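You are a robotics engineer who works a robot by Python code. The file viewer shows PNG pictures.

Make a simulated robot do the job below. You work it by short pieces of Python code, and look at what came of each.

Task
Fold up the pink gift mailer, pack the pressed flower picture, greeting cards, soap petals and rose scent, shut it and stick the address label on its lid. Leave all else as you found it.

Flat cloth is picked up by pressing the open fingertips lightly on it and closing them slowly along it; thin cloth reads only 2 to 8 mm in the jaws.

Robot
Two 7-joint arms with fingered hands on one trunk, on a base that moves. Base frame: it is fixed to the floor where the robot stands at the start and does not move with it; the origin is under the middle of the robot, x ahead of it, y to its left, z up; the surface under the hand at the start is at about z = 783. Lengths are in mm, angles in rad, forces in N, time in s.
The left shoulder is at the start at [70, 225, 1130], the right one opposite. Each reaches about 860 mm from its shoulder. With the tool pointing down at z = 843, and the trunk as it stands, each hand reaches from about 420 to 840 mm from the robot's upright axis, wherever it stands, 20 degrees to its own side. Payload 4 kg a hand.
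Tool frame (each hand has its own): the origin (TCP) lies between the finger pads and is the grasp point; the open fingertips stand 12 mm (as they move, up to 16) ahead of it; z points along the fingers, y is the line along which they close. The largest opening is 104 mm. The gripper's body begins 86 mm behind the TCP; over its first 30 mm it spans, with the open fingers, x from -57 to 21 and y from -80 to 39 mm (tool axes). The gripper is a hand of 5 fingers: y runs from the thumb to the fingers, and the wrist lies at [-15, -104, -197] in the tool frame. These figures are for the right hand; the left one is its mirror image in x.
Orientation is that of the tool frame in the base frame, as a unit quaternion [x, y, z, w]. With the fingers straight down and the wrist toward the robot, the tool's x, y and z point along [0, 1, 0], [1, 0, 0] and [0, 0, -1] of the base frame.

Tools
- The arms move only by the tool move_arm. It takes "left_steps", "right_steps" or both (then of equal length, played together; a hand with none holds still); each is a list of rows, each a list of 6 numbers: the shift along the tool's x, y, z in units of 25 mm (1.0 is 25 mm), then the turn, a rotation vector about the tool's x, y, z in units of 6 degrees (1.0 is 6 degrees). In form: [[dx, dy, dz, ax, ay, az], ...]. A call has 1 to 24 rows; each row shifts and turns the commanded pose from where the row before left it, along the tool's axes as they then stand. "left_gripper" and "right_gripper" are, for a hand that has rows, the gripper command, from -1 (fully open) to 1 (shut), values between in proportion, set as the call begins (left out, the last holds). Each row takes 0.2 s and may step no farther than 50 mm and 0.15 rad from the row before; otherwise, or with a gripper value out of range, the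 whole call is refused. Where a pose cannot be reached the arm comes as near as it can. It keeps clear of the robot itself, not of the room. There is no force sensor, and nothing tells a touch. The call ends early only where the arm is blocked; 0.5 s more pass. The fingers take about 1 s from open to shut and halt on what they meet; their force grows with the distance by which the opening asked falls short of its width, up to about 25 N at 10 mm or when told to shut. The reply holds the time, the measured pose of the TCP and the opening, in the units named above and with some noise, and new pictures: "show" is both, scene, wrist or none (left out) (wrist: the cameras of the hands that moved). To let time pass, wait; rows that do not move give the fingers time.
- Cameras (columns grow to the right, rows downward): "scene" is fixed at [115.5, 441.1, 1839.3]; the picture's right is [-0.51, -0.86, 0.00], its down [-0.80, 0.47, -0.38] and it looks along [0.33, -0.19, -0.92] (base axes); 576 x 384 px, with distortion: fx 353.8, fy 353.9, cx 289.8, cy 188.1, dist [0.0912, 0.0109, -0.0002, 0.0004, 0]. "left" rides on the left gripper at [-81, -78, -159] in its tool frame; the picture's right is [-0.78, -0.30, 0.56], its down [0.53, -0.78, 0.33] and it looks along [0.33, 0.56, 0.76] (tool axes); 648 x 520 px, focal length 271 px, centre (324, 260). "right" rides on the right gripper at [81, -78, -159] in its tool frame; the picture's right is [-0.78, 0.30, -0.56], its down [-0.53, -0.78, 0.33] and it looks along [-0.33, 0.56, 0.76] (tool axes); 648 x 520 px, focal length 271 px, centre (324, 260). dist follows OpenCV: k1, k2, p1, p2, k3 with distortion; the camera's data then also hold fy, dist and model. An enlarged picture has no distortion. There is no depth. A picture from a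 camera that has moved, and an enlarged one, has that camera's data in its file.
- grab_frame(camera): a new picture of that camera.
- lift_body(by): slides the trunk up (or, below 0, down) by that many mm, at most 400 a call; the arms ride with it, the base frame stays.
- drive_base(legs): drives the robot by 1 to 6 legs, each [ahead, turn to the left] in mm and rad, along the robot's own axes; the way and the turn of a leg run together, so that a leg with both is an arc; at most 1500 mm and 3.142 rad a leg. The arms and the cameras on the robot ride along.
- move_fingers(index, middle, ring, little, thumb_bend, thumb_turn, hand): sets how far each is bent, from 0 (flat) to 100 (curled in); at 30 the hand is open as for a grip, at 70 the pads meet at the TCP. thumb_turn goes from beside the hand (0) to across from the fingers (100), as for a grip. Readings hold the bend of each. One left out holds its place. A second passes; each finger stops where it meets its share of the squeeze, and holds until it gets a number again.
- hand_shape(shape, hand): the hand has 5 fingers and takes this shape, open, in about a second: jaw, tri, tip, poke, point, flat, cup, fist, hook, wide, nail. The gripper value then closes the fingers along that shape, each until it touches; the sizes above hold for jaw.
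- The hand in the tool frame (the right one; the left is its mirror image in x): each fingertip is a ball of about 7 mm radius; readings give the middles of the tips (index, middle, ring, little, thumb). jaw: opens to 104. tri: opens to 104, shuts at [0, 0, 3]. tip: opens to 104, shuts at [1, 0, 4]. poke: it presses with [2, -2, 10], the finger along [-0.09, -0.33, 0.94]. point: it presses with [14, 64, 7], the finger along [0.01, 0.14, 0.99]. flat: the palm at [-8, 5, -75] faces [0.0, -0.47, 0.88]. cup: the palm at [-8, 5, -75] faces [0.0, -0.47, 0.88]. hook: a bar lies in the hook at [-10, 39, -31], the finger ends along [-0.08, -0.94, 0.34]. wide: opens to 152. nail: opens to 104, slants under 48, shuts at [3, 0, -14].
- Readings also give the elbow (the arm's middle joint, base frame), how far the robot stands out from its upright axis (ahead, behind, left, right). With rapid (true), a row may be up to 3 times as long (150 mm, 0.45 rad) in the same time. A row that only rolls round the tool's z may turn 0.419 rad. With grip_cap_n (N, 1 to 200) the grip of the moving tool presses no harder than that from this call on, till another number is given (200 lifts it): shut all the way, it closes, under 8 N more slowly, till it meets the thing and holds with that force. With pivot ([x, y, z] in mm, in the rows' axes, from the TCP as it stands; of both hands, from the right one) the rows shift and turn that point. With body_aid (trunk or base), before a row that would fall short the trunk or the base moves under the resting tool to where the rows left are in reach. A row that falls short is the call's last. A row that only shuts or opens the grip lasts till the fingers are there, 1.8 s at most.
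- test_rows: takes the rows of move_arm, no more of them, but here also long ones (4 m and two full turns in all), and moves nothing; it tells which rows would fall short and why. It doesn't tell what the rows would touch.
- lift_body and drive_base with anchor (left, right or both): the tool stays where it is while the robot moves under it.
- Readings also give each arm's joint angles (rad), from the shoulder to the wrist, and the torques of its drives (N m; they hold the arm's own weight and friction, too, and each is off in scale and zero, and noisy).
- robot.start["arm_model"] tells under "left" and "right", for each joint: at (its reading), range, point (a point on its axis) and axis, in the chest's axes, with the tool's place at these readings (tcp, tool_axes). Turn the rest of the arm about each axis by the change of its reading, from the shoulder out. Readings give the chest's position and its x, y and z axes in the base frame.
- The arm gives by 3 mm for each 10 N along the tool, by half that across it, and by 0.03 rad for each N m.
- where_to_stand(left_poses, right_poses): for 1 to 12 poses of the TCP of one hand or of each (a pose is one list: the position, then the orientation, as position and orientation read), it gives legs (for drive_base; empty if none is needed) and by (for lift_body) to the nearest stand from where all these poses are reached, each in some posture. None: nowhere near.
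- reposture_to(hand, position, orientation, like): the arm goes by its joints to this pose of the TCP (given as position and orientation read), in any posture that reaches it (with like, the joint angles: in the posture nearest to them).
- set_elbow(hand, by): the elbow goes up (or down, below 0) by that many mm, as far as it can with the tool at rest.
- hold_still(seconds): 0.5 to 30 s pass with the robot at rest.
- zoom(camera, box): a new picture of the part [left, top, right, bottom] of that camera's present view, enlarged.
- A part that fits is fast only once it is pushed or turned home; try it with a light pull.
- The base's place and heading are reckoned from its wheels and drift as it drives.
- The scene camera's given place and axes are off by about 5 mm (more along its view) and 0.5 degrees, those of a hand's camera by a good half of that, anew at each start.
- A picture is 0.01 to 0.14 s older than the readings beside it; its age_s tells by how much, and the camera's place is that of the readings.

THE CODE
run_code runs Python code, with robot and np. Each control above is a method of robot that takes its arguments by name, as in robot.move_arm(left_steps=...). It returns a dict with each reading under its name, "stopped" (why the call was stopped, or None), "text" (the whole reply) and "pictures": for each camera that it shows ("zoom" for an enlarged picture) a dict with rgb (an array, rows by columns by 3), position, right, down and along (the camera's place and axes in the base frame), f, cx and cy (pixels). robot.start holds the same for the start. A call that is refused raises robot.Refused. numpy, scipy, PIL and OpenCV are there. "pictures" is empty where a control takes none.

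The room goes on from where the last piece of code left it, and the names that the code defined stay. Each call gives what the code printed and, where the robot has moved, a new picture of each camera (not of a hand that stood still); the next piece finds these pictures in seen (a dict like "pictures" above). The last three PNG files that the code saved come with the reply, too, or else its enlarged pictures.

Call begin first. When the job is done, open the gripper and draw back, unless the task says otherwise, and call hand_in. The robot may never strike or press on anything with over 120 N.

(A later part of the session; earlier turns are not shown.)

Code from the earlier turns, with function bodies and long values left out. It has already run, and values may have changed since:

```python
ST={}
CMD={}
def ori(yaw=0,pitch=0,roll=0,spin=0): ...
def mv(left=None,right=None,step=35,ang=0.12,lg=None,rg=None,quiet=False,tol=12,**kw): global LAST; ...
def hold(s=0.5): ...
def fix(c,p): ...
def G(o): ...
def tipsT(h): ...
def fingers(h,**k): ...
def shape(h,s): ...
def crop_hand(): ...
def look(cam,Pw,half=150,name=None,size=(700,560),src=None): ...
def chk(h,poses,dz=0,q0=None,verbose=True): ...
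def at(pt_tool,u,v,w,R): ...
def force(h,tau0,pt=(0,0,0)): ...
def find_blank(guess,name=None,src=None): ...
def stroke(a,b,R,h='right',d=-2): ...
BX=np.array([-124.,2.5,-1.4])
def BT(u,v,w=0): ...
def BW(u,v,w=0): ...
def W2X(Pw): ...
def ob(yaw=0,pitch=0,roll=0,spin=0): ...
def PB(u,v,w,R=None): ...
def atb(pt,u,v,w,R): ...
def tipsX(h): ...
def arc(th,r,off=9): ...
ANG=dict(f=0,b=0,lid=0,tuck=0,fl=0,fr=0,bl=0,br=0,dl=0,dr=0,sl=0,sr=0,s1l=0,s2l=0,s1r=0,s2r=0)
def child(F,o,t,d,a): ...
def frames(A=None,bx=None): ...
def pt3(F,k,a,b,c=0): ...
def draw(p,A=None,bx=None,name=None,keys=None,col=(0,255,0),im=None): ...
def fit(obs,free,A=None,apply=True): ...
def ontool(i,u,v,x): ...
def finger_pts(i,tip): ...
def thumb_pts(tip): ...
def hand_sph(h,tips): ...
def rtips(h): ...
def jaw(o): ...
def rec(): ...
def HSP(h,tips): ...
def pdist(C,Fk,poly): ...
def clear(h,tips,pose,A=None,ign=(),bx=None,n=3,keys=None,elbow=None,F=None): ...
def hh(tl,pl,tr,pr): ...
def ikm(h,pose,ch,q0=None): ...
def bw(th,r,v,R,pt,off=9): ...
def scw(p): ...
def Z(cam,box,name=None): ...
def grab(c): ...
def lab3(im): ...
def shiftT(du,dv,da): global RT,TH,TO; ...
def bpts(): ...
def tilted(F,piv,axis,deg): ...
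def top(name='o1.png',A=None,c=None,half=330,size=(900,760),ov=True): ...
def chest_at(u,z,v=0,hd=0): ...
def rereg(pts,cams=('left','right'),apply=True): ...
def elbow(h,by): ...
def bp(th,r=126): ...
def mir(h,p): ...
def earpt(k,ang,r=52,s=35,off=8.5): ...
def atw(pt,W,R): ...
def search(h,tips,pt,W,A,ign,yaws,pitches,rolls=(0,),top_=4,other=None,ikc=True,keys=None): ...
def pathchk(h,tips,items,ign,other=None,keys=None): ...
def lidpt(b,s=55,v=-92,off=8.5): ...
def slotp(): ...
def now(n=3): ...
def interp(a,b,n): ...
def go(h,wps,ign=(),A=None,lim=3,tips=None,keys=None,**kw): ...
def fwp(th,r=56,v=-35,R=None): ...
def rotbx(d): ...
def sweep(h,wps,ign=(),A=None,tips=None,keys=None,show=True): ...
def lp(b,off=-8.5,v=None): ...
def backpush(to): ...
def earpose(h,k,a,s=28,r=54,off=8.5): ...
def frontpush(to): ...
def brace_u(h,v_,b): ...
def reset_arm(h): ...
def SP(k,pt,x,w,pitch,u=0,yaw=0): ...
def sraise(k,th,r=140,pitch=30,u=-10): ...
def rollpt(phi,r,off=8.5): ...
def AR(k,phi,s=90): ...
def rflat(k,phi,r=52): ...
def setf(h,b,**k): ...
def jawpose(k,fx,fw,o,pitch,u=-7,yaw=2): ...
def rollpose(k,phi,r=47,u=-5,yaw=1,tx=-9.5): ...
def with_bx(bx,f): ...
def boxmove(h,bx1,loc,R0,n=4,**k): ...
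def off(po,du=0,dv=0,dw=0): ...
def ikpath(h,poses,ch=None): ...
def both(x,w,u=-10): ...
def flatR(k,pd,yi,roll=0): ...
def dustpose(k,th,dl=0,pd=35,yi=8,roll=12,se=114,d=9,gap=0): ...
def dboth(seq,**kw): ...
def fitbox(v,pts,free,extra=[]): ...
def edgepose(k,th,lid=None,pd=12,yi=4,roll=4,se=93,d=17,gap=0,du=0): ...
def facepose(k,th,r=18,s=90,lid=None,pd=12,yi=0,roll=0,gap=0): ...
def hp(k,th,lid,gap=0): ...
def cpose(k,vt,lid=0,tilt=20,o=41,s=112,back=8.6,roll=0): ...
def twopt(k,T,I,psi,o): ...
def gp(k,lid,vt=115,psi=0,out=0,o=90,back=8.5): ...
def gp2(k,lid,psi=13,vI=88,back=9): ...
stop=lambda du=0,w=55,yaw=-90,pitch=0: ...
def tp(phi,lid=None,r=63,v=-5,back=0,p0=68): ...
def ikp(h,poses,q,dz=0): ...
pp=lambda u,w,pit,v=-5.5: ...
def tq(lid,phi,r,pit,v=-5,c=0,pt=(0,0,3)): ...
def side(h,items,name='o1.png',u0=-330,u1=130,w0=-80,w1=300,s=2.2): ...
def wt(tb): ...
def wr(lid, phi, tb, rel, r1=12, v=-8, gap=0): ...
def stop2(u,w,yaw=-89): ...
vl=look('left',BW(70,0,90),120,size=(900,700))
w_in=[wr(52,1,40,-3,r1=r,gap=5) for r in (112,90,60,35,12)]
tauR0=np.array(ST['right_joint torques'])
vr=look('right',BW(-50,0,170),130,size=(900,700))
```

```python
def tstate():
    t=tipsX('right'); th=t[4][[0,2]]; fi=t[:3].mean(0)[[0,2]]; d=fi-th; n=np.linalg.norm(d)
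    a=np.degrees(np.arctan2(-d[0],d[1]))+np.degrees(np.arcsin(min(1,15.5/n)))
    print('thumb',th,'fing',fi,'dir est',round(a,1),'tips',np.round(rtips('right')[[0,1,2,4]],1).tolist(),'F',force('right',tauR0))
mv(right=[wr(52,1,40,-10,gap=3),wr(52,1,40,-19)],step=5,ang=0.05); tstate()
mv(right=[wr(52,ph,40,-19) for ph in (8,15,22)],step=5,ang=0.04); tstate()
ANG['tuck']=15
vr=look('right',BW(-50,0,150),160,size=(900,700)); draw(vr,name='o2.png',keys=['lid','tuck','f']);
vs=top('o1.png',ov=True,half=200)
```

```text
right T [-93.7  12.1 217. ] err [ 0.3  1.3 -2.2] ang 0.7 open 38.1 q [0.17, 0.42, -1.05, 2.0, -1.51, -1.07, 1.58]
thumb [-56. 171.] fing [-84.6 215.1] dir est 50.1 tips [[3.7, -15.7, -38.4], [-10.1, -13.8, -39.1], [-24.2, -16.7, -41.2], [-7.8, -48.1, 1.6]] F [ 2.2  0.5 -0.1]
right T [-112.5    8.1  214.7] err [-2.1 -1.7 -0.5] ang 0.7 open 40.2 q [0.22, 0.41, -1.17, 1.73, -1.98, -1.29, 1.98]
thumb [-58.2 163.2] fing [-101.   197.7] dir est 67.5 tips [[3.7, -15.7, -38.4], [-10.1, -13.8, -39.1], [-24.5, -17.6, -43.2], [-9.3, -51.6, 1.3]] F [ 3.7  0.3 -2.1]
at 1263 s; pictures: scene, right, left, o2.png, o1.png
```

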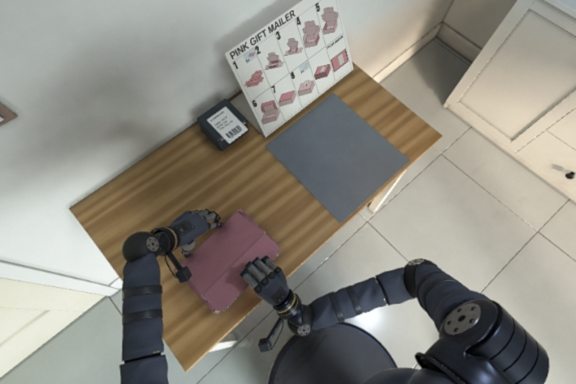

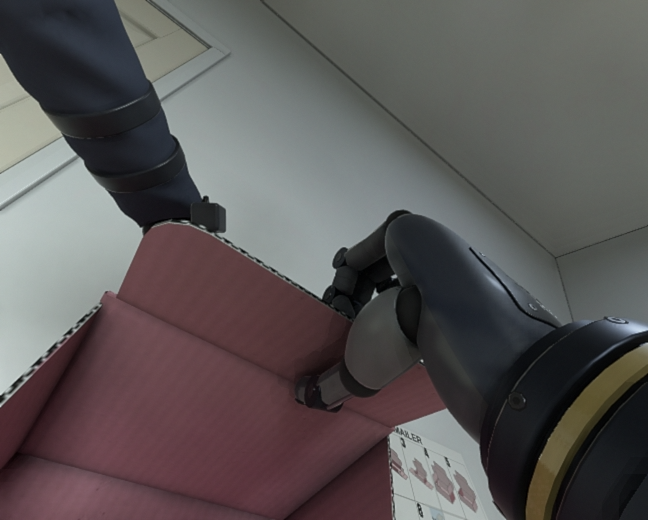

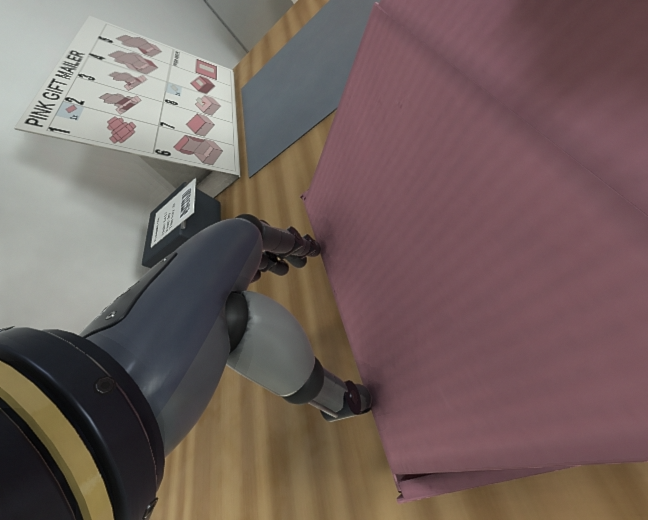

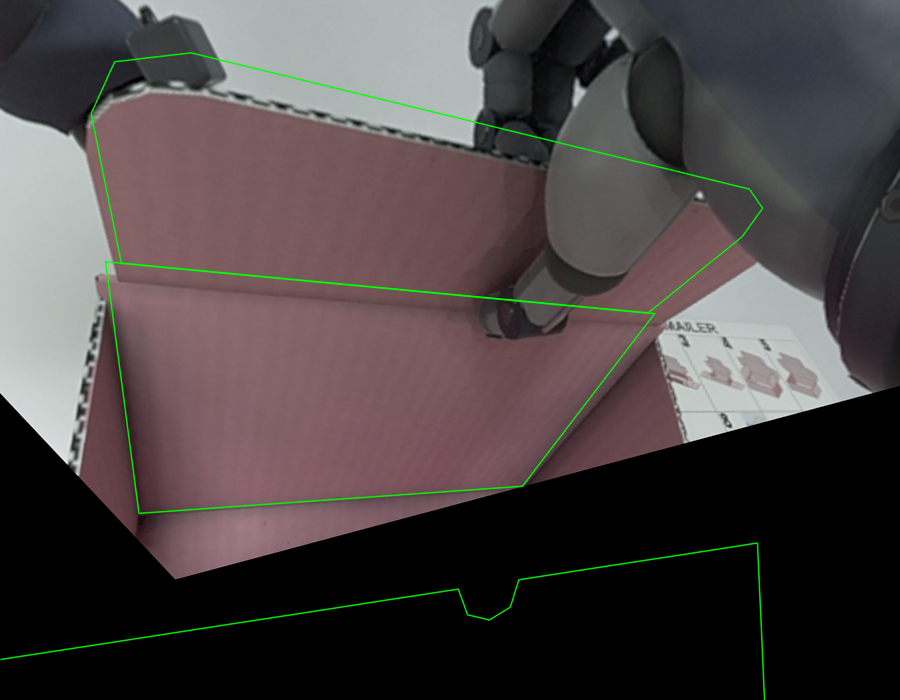

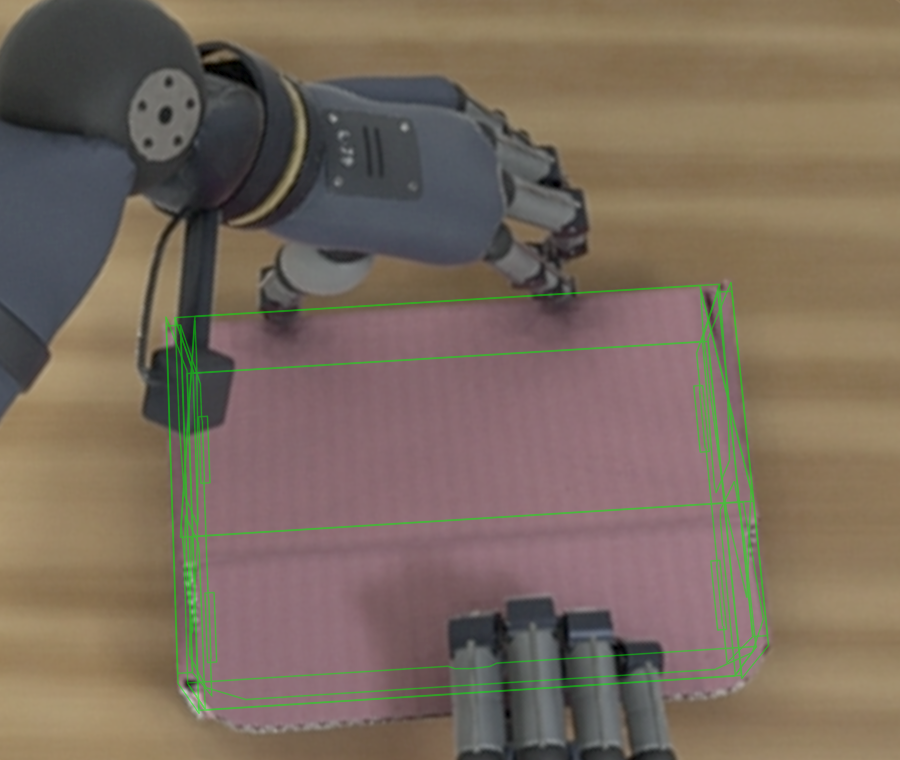

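```python
mv(right=[wr(51,ph,40,-19) for ph in (28,34)],step=5,ang=0.04); tstate()
for tb,ph,rel in ((45,40,-13),(50,47,-7),(55,54,-1)):
    fingers('right',thumb_bend=tb)
    mv(right=[wr(50.5,ph,tb,rel)],step=5,ang=0.04,quiet=True); tstate()
ANG.update(lid=53,tuck=48)
vr=look('right',BW(-50,0,150),160,size=(900,700)); draw(vr,name='o2.png',keys=['lid','tuck','f']);
vs=top('o1.png',ov=True,half=200)
```

```text
right T [-116.3    8.7  212.1] err [ 0.3 -0.7 -0.7] ang 0.9 open 40.0 q [0.27, 0.37, -1.2, 1.55, -2.14, -1.46, 2.11]
thumb [-52.9 161.6] fing [-100.9  188. ] dir est 77.6 tips [[3.7, -15.7, -38.4], [-10.1, -13.8, -39.1], [-24.5, -17.6, -43.2], [-10.1, -52.0, 0.8]] F [ 7.8  3.3 -0.4]
thumb [-51.6 159.7] fing [-97.3 181.5] dir est 82.4 tips [[3.7, -15.7, -38.4], [-10.1, -13.8, -39.1], [-24.5, -17.6, -43.2], [-27.0, -47.1, -0.6]] F [ 3.  -1.2 -0.9]
thumb [-53.4 160.4] fing [-97.1 177.1] dir est 88.5 tips [[3.7, -15.7, -38.4], [-10.1, -13.8, -39.1], [-24.1, -15.1, -43.5], [-26.8, -41.4, -1.9]] F [5.3 0.3 0.5]
thumb [-53.  160.8] fing [-96.6 169.2] dir est 99.6 tips [[4.0, -13.5, -37.4], [-10.1, -13.8, -39.1], [-24.0, -13.4, -42.3], [-26.3, -32.7, 0.4]] F [ 7.2 -0.2 -1.3]
at 1273 s; pictures: scene, right, left, o2.png, o1.png
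```

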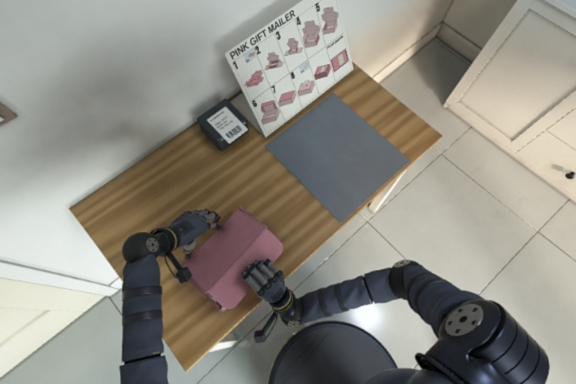

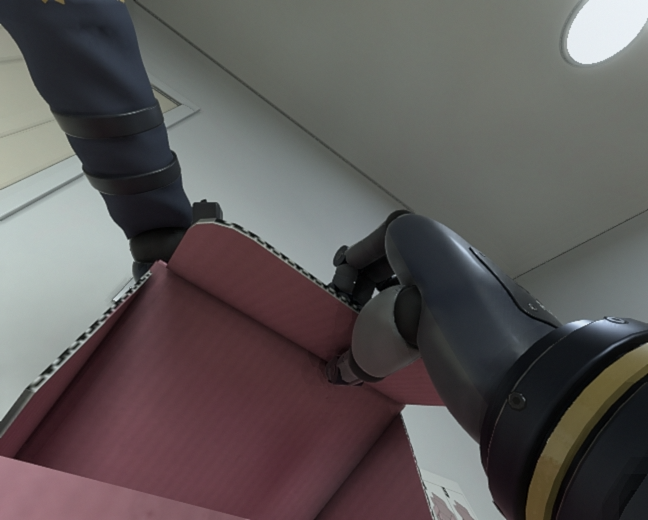

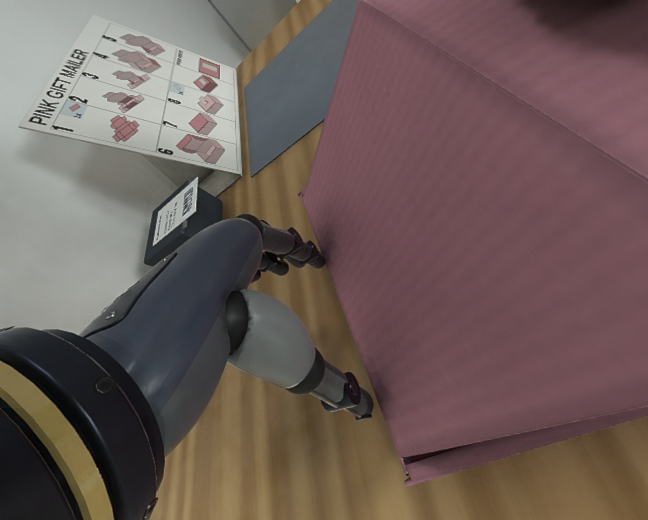

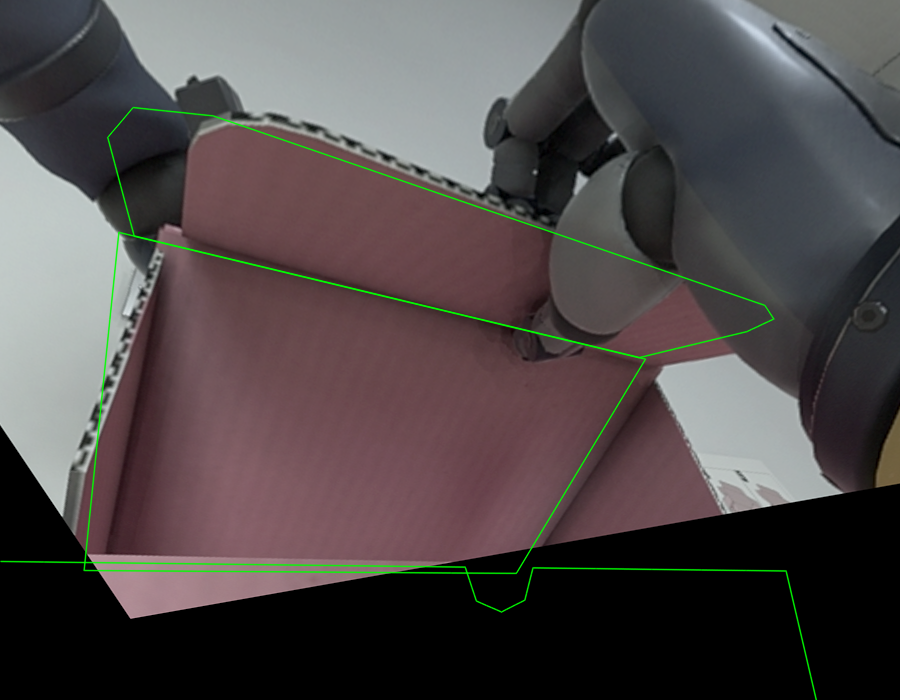

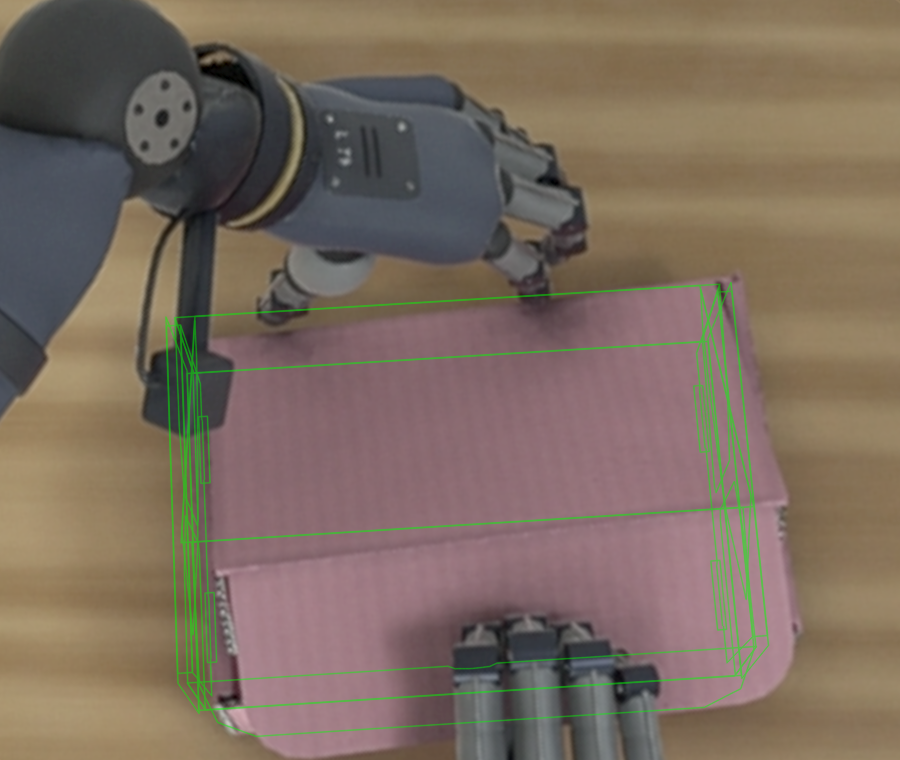

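```python
vl=look('left',BW(70,0,90),190,size=(900,700),name='o3.png')
obs=[(vs,215,572,'lid',150,107),(vs,787,501,'lid',150,-107),(vs,740,275,'sr',78,78),(vs,803,630,'sr',78,-78),(vs,214,706,'sl',78,-78),
     (vr,162,226,'lid',150,107),(vr,661,372,'lid',150,-107),(vr,243,114,'tuck',73,83),(vs,308,757,'tuck',73,83),(vs,740,703,'tuck',73,-83)]
fit(obs,['U','V','Y','lid','tuck'])
draw(vl,name='o3.png',keys=['lid','sr','sl','tuck']); draw(vr,name='o2.png',keys=['lid','tuck','f']); draw(vs,name='o1.png',keys=['lid','tuck','f','sl','sr'])
tstate(); print(tipsX('left'),ST['right_bend'])
```

```text
{'U': -54.3, 'V': 10.5, 'Y': 6.0, 'lid': 53.8, 'tuck': 48.4} res [ -8.9  -7.9 -10.9   4.5  -0.6   2.5 -10.3   8.8 -10.   -5.8 -11.8   2.6  -1.9  -7.   37.2   7.9 -18.6  -2.5  -5.4   4.7]
thumb [-51.  160.8] fing [-93.8 169.2] dir est 99.8 tips [[4.0, -13.5, -37.4], [-10.1, -13.8, -39.1], [-24.0, -13.4, -42.3], [-26.3, -32.7, 0.4]] F [ 7.2 -0.2 -1.3]
[[ 81.4 -31.5  84.7]
 [ 97.8 -42.6  85.8]
 [114.1 -43.   90. ]
 [130.1 -38.6 108.1]
 [ 84.5  76.3  86.3]] [89.0, 90.0, 89.0, 90.0, 36.0, 100.0]
at 1273 s; pictures: o3.png, o2.png, o1.png
```

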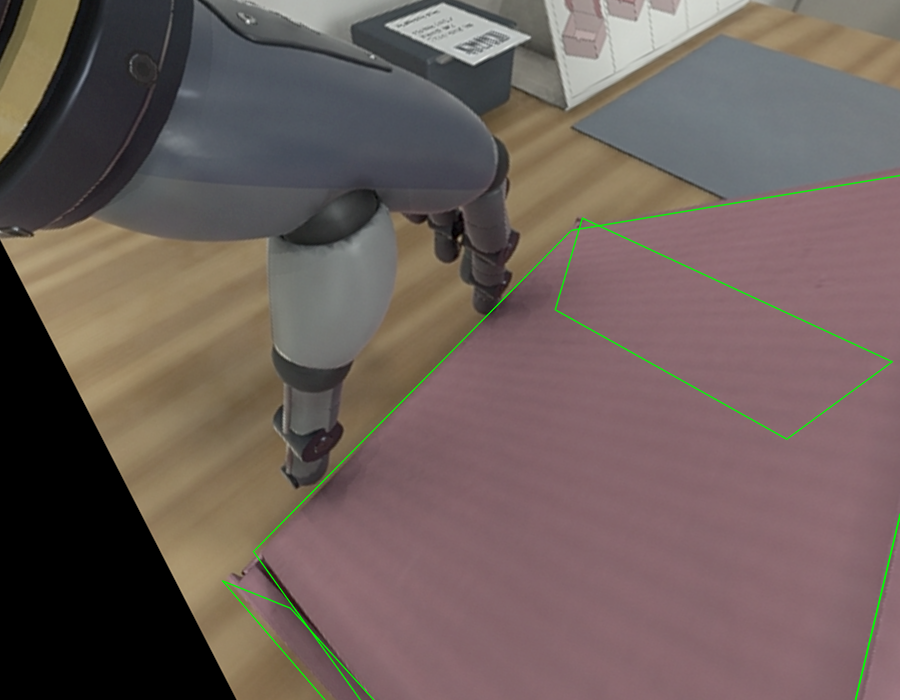

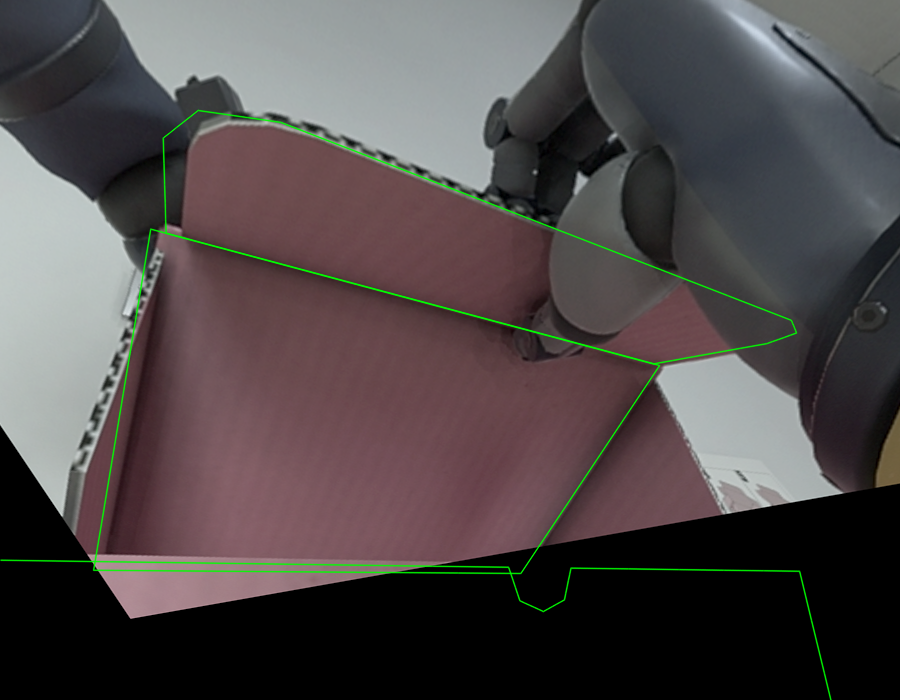

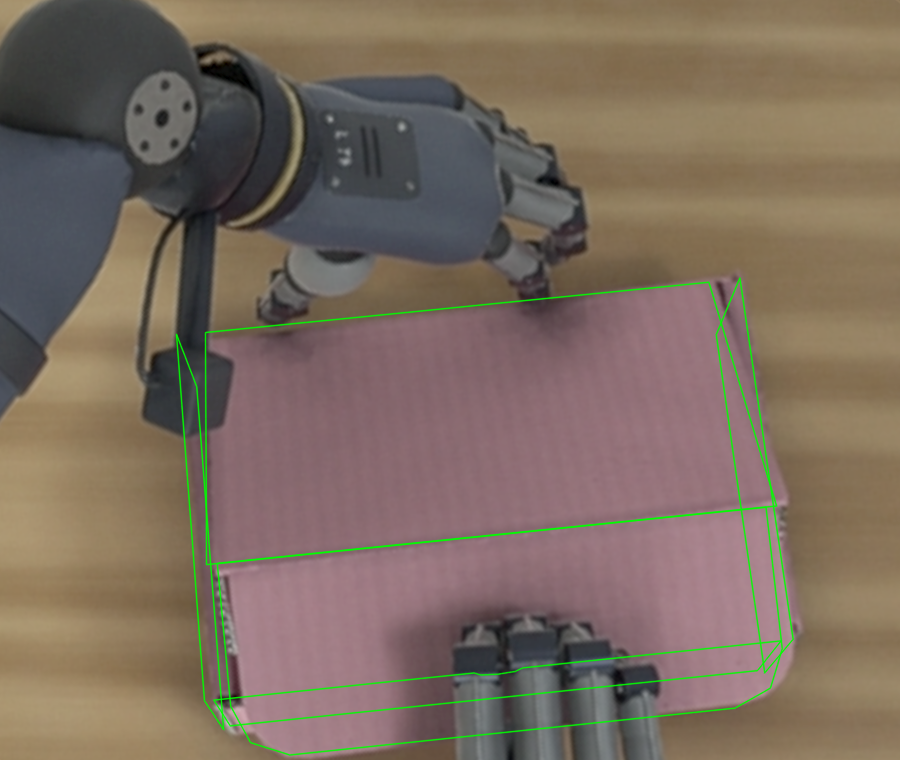

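```python
BX[:]=[-54.5,8,7.0]
def wr2(lid,phi,pit,r1=13,du=0):
    th=rtips('right')[4]; v=tipsX('right')[4][1]; F=frames({'tuck':phi,'lid':lid})
    return off(atw(th,pt3(F,'tuck',r1,v,8),ori(5,pit)),du)
tstate()
po=wr2(53,48,105); print(W2X(po[0]),W2X(CMD['right'][0]))
for tb,ph,pit in ((60,55,107),(65,62,109),(70,68,110)):
    fingers('right',thumb_bend=tb)
    po=wr2(52,ph,pit,du=1.5); print(clear('right',rtips('right'),po,dict(lid=52,tuck=ph),ign=[('','tuck'),('','lid')],n=2), np.linalg.norm(po[0]-CMD['right'][0]))
    mv(right=[po],step=4,ang=0.04,quiet=True); tstate()
ANG.update(lid=53,tuck=65)
vr=look('right',BW(-50,0,150),160,size=(900,700)); draw(vr,name='o2.png',keys=['lid','tuck','f']);
vs=top('o1.png',ov=True,half=200)
```

```text
thumb [-50.9 160.8] fing [-93.4 169.2] dir est 99.9 tips [[4.0, -13.5, -37.4], [-10.1, -13.8, -39.1], [-24.0, -13.4, -42.3], [-26.3, -32.7, 0.4]] F [ 7.2 -0.2 -1.3]
[-60.9   6.  191.8] [-54.2   5.6 192.2]
[(36, 'wrist', 'table'), (43, 'thumb0', 'f')] 2.2045102064842466
thumb [-51.2 161. ] fing [-88.4 165.8] dir est 107.0 tips [[6.3, -13.6, -39.4], [-10.1, -13.8, -39.1], [-25.7, -15.1, -43.8], [-21.7, -29.6, -6.0]] F [6.1 2.2 0.3]
[(29, 'wrist', 'table'), (42, 'thumb0', 'f')] 3.7215292806206506
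thumb [-48.3 159.5] fing [-88.3 162.1] dir est 109.1 tips [[4.1, -16.1, -37.3], [-10.1, -13.8, -39.1], [-23.6, -16.1, -42.0], [-25.1, -30.7, -2.0]] F [ 7.   0.4 -1.8]
[(25, 'wrist', 'table'), (40, 'thumb0', 'f')] 2.427803005121201
thumb [-47.4 161.1] fing [-88.9 161.7] dir est 111.2 tips [[4.6, -16.0, -38.2], [-10.1, -13.8, -39.1], [-24.7, -16.0, -43.1], [-23.7, -30.1, -0.9]] F [ 8.9  1.7 -2.9]
at 1279 s; pictures: scene, right, o2.png, o1.png
```

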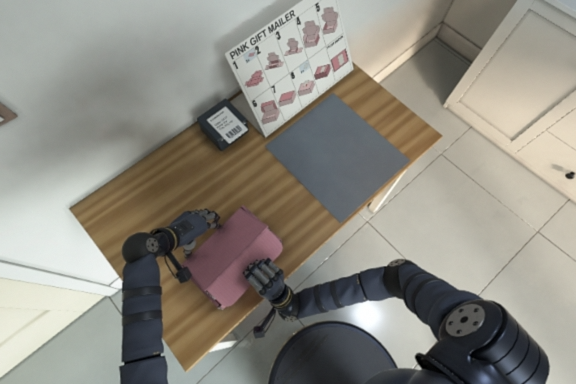

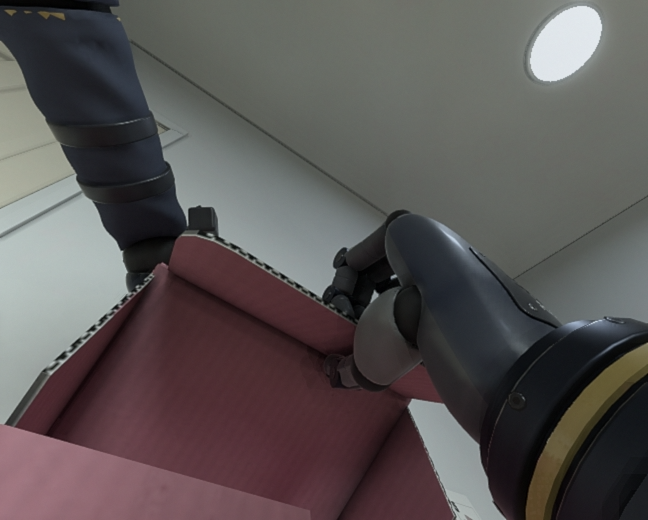

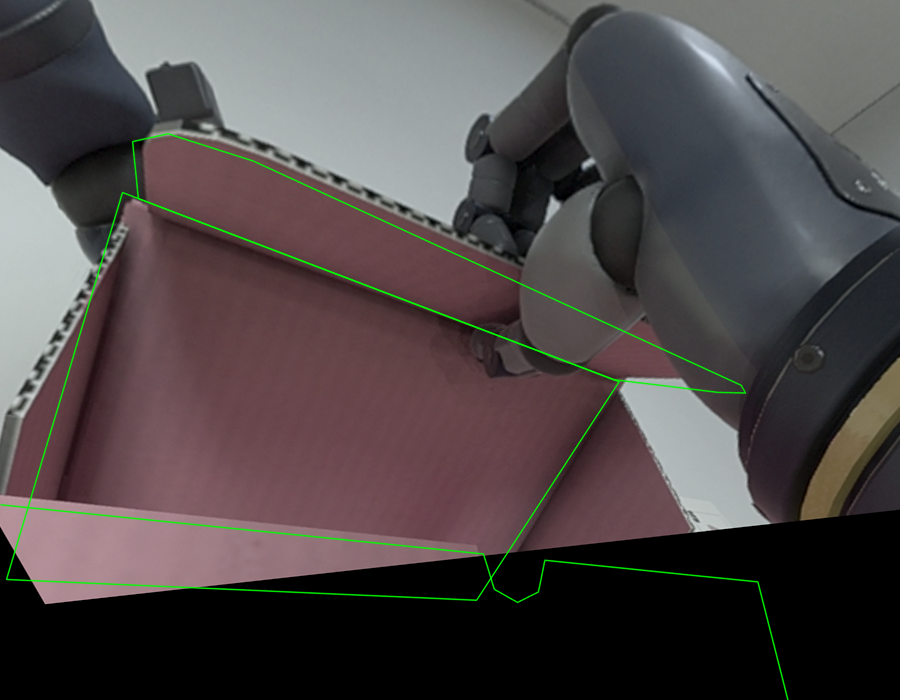

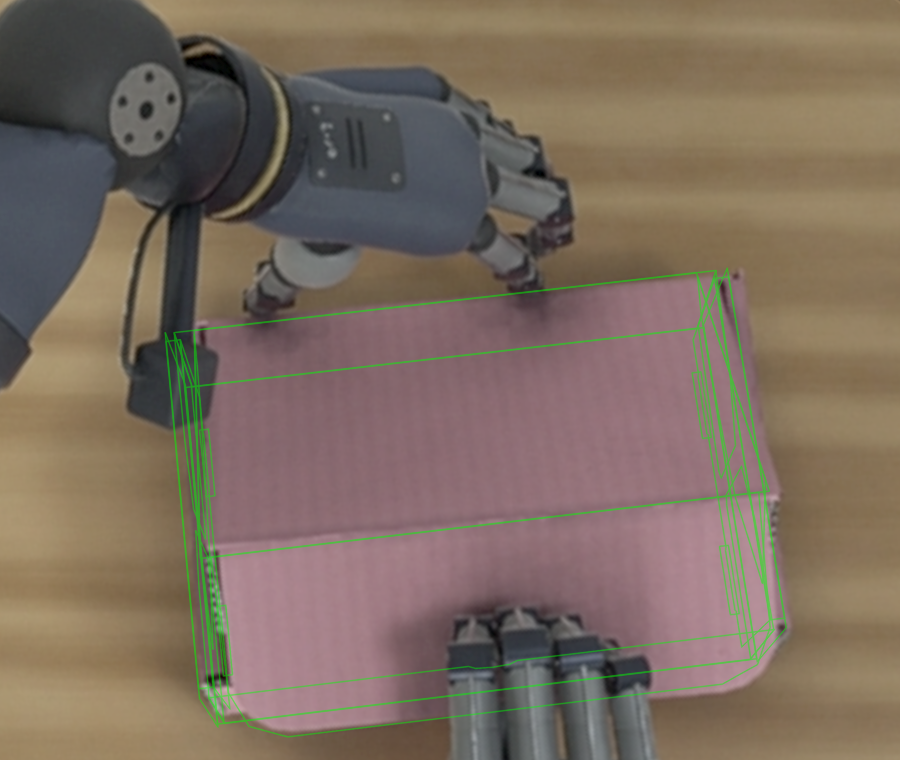

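```python
BX[:]=[-52.8,5.5,5.8]
hold(4)
mv(right=[wr2(52,50,102),wr2(52,42,94)],step=4,ang=0.04,quiet=True); tstate()
fingers('right',thumb_bend=48); tstate()
mv(right=[wr2(52,32,90)],step=4,ang=0.04,quiet=True); tstate()
ANG.update(lid=53,tuck=30)
vr=look('right',BW(-50,0,150),160,size=(900,700)); draw(vr,name='o2.png',keys=['lid','tuck','f']);
vs=top('o1.png',ov=True,half=200)
```

```text
thumb [-53.5 162. ] fing [-93.1 175.4] dir est 93.1 tips [[4.6, -16.0, -38.2], [-10.1, -13.8, -39.1], [-24.3, -17.6, -42.5], [-23.7, -31.9, -1.2]] F [ 1.6 -1.8 -2.4]
thumb [-55.9 160.6] fing [-93.  176.1] dir est 90.0 tips [[4.5, -15.3, -37.5], [-10.1, -13.8, -39.1], [-23.5, -16.1, -42.6], [-29.9, -33.2, -3.5]] F [ 3.8  0.2 -1.4]
thumb [-54.9 166.7] fing [-89.8 183.9] dir est 87.2 tips [[3.4, -16.3, -37.8], [-10.1, -13.8, -39.1], [-23.7, -17.3, -43.5], [-29.9, -33.2, -4.9]] F [ 4.4  0.3 -0.9]
at 1287 s; pictures: scene, right, o2.png, o1.png
```

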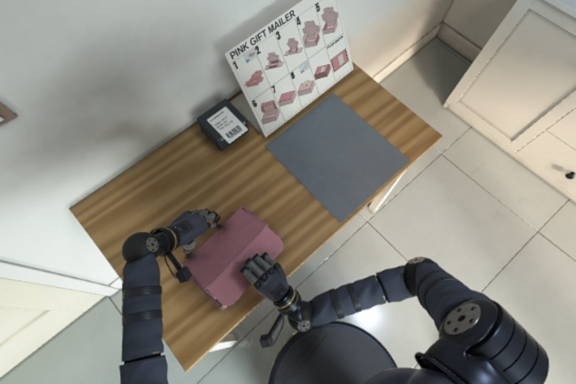

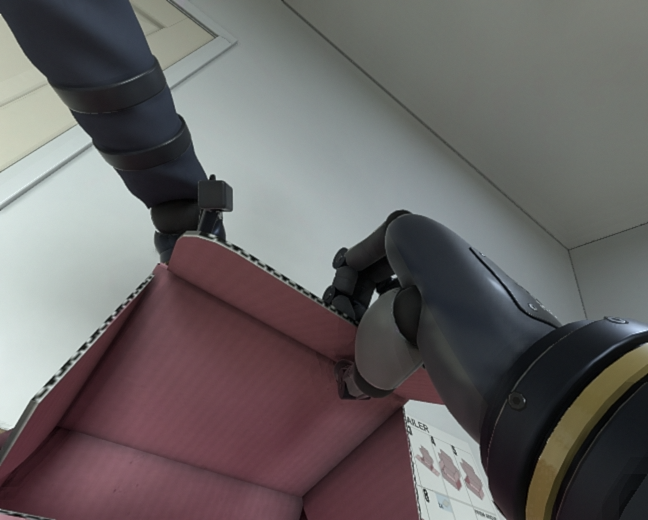

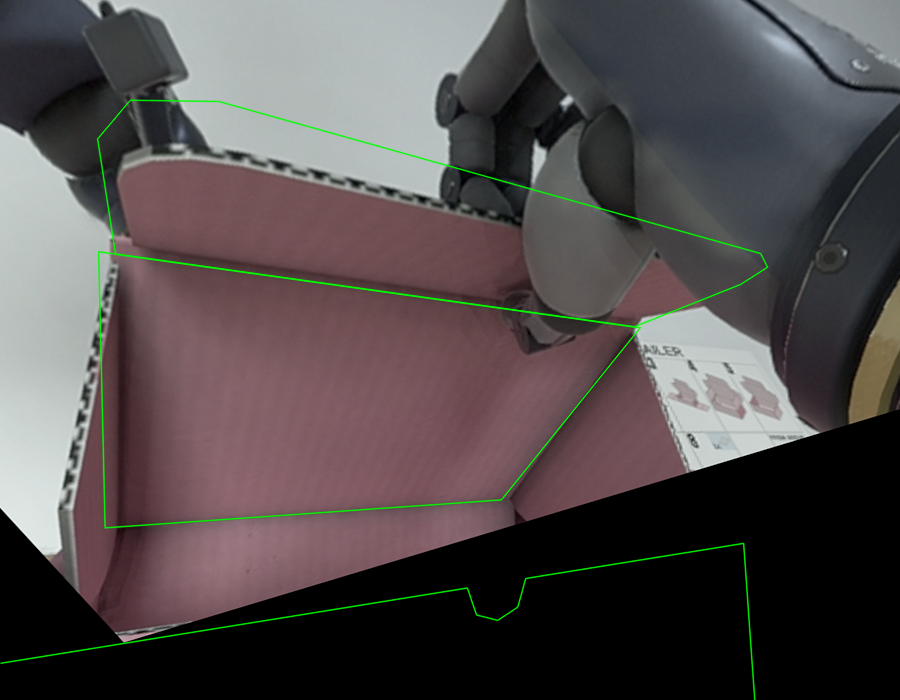

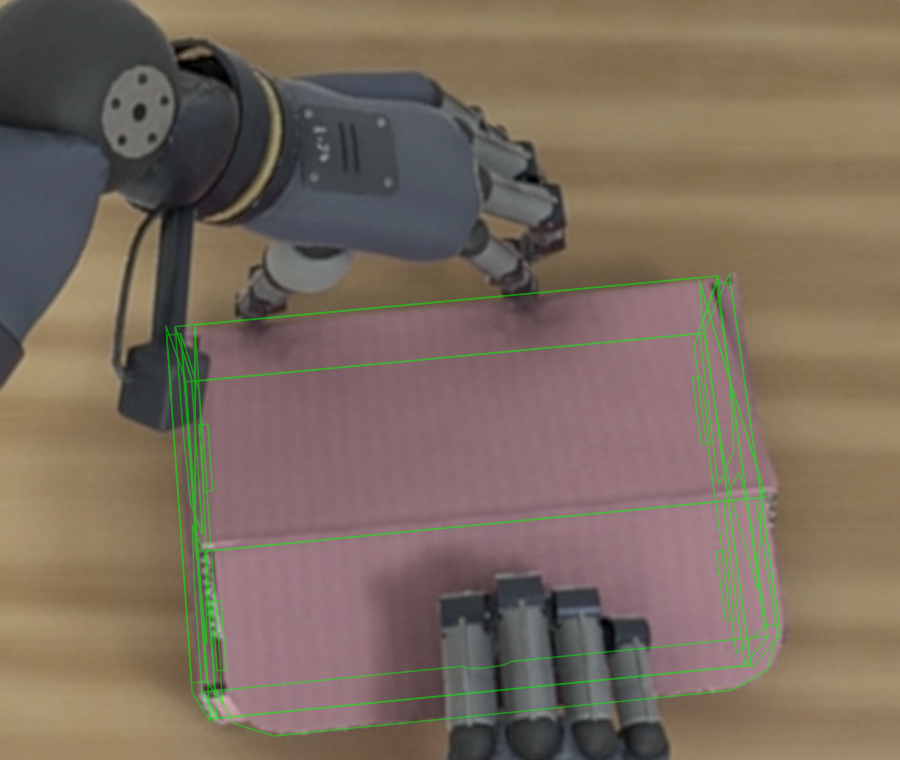

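```python
fingers('right',thumb_bend=38); tstate()
c=CMD['right']; p1=off(c,0,0,4)
mv(right=[p1,(p1[0]-p1[1][:,2]*40,p1[1])],step=8,quiet=True); tstate()
setf('right',60)
mv(right=[(p1[0]-p1[1][:,2]*95,p1[1])],step=12,quiet=True); tstate()
vr=look('right',BW(-50,0,130),170,size=(900,700)); draw(vr,name='o2.png',keys=['lid','tuck','f']);
vs=top('o1.png',ov=False,half=200)
```

```text
thumb [-55.3 167.6] fing [-89.8 184.2] dir est 88.1 tips [[3.4, -16.3, -37.8], [-10.1, -13.8, -39.1], [-23.9, -15.9, -43.3], [-31.5, -32.1, -5.3]] F [ 0.7 -0.5 -0.8]
thumb [-92.9 160.2] fing [-130.9  187.3] dir est 73.9 tips [[5.3, -16.3, -38.7], [-10.1, -13.8, -39.1], [-23.9, -15.9, -43.3], [-31.6, -42.6, -2.1]] F [-2.2 -2.1 -1.8]
thumb [-147.2  159.9] fing [-142.3  222.3] dir est 9.8 tips [[6.2, 16.1, 1.1], [-11.0, 20.7, 2.7], [-27.7, 20.6, 0.8], [-30.9, -43.3, -3.3]] F [-5.3 -2.  -3.3]
at 1293 s; pictures: scene, right, o2.png, o1.png
```

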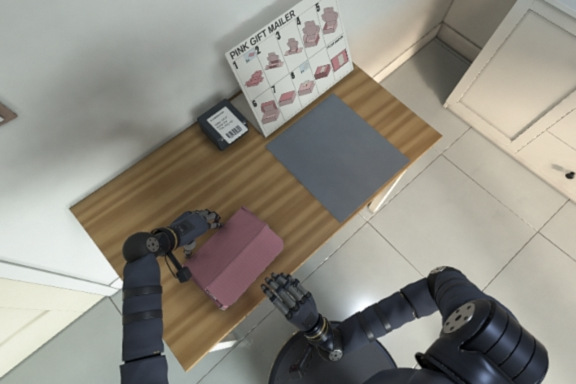

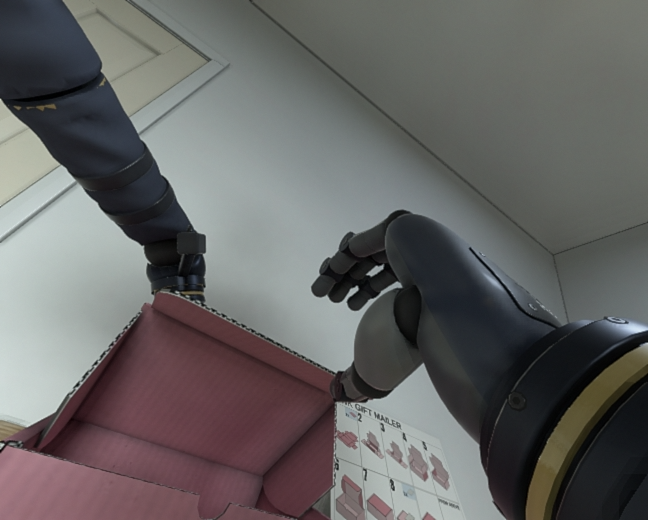

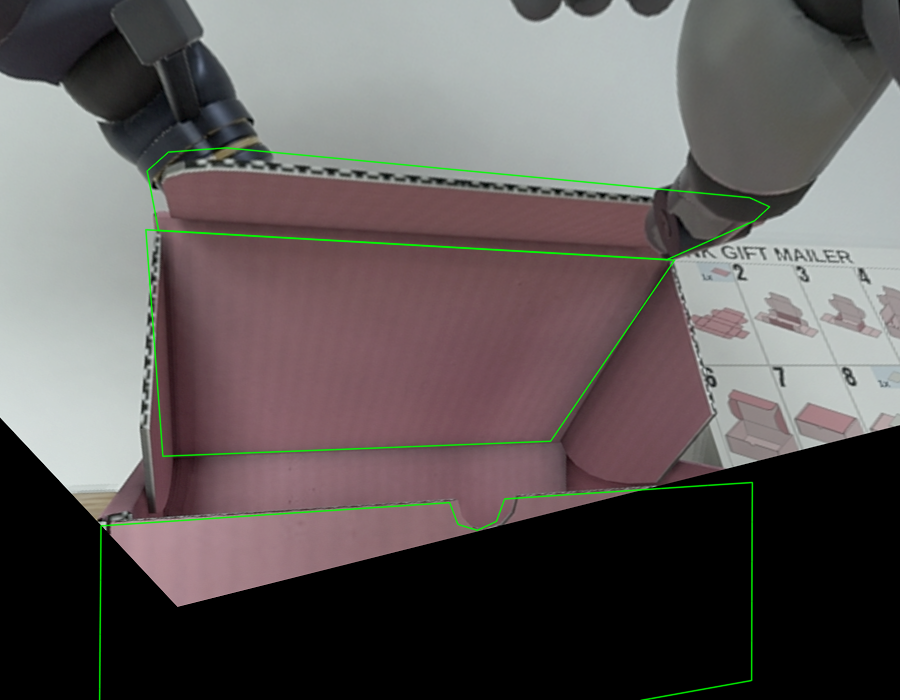

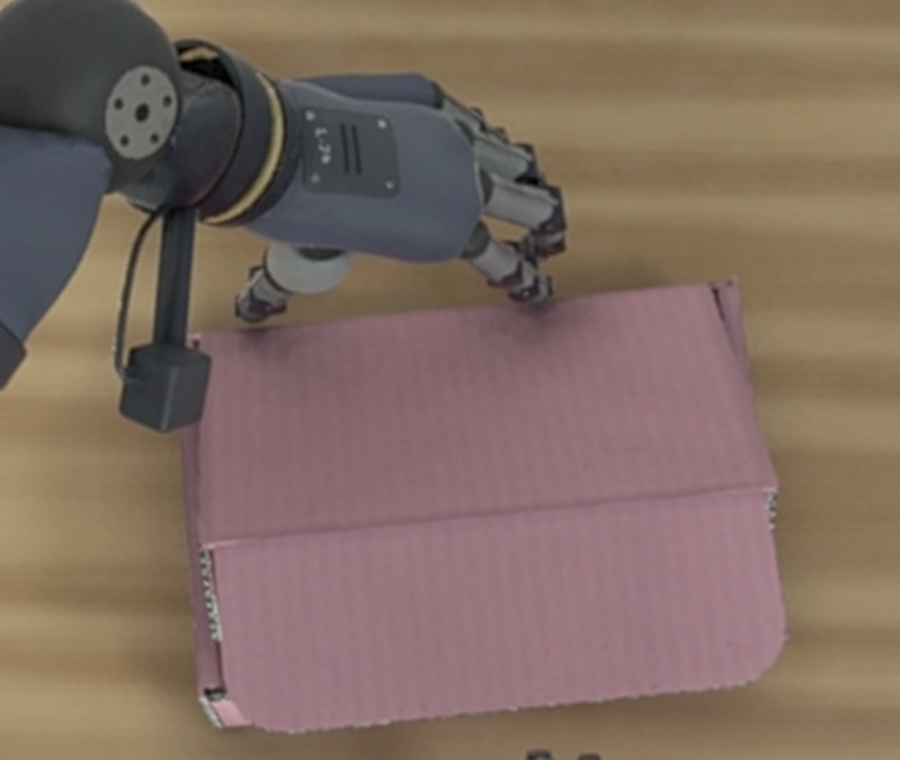

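```python
obs=[(vs,201,546,'lid',150,107),(vs,778,488,'lid',150,-107),(vs,737,279,'sr',78,78),(vs,198,697,'sl',78,-78),(vs,219,727,'base',-77.5,119),
     (vr,154,213,'lid',150,107),(vr,485,530,'f',67.5,0),(vr,213,163,'tuck',73,83),(vs,287,733,'tuck',73,83),(vs,737,686,'tuck',73,-83)]
fit(obs,['U','V','Y','lid','tuck'])
shape('right','tri'); print(ST['right_fingertips'])
c=CMD['left']
mv(left=[off(c,0,0,6),stop(10,92,-87),stop(10,62,-87),stop(3,62,-87)],step=10,lg=-1); print(tipsX('left'))
mv(right=[tq(ANG['lid'],ANG['tuck'],100,82)],rg=G(26),step=12)
vr=look('right',BW(-50,0,130),170,size=(900,700)); draw(vr,name='o2.png',keys=['lid','tuck','f']);
vs=top('o1.png',ov=True,half=200); print(tipsX('right'))
```

```text
{'U': -55.6, 'V': 3.0, 'Y': 5.5, 'lid': 50.1, 'tuck': 40.2} res [-2.4 -4.1 -5.5  1.3 -0.9  1.9 -1.3  0.9 -5.6 -1.4 -1.6  0.9  0.2  1.4 18.9 -0.1 -8.7 -0.6 -3.   3.3]
[[8.8, 57.3, 2.8], [-9.9, 59.8, 3.5], [-24.6, -7.3, -54.1], [-36.4, -7.5, -61.0], [0.0, -58.8, 2.7]]
left T [33.  25.5 64. ] err [-1.9  1.6  0. ] ang 0.1 open 103.7 q [1.01, 0.04, -0.96, 0.74, 1.34, -1.13, -1.05]
[[ 87.7 -44.2  60.7]
 [104.6 -44.9  60.2]
 [120.9 -44.7  64.4]
 [136.8 -39.8  82.5]
 [ 87.1  73.5  61.1]]
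right T [-195.   -16.4  176.6] err [-0.6 -1.  -0.6] ang 0.4 open 38.0 q [0.02, 0.55, -1.23, 1.92, -1.96, -1.33, 1.91]
[[-133.2    3.9  200.4]
 [-133.3  -14.6  202.1]
 [-196.4  -30.4  176.5]
 [-203.4  -41.9  177. ]
 [-141.    -5.7  151.4]]
at 1297 s; pictures: scene, right, left, o2.png, o1.png
```

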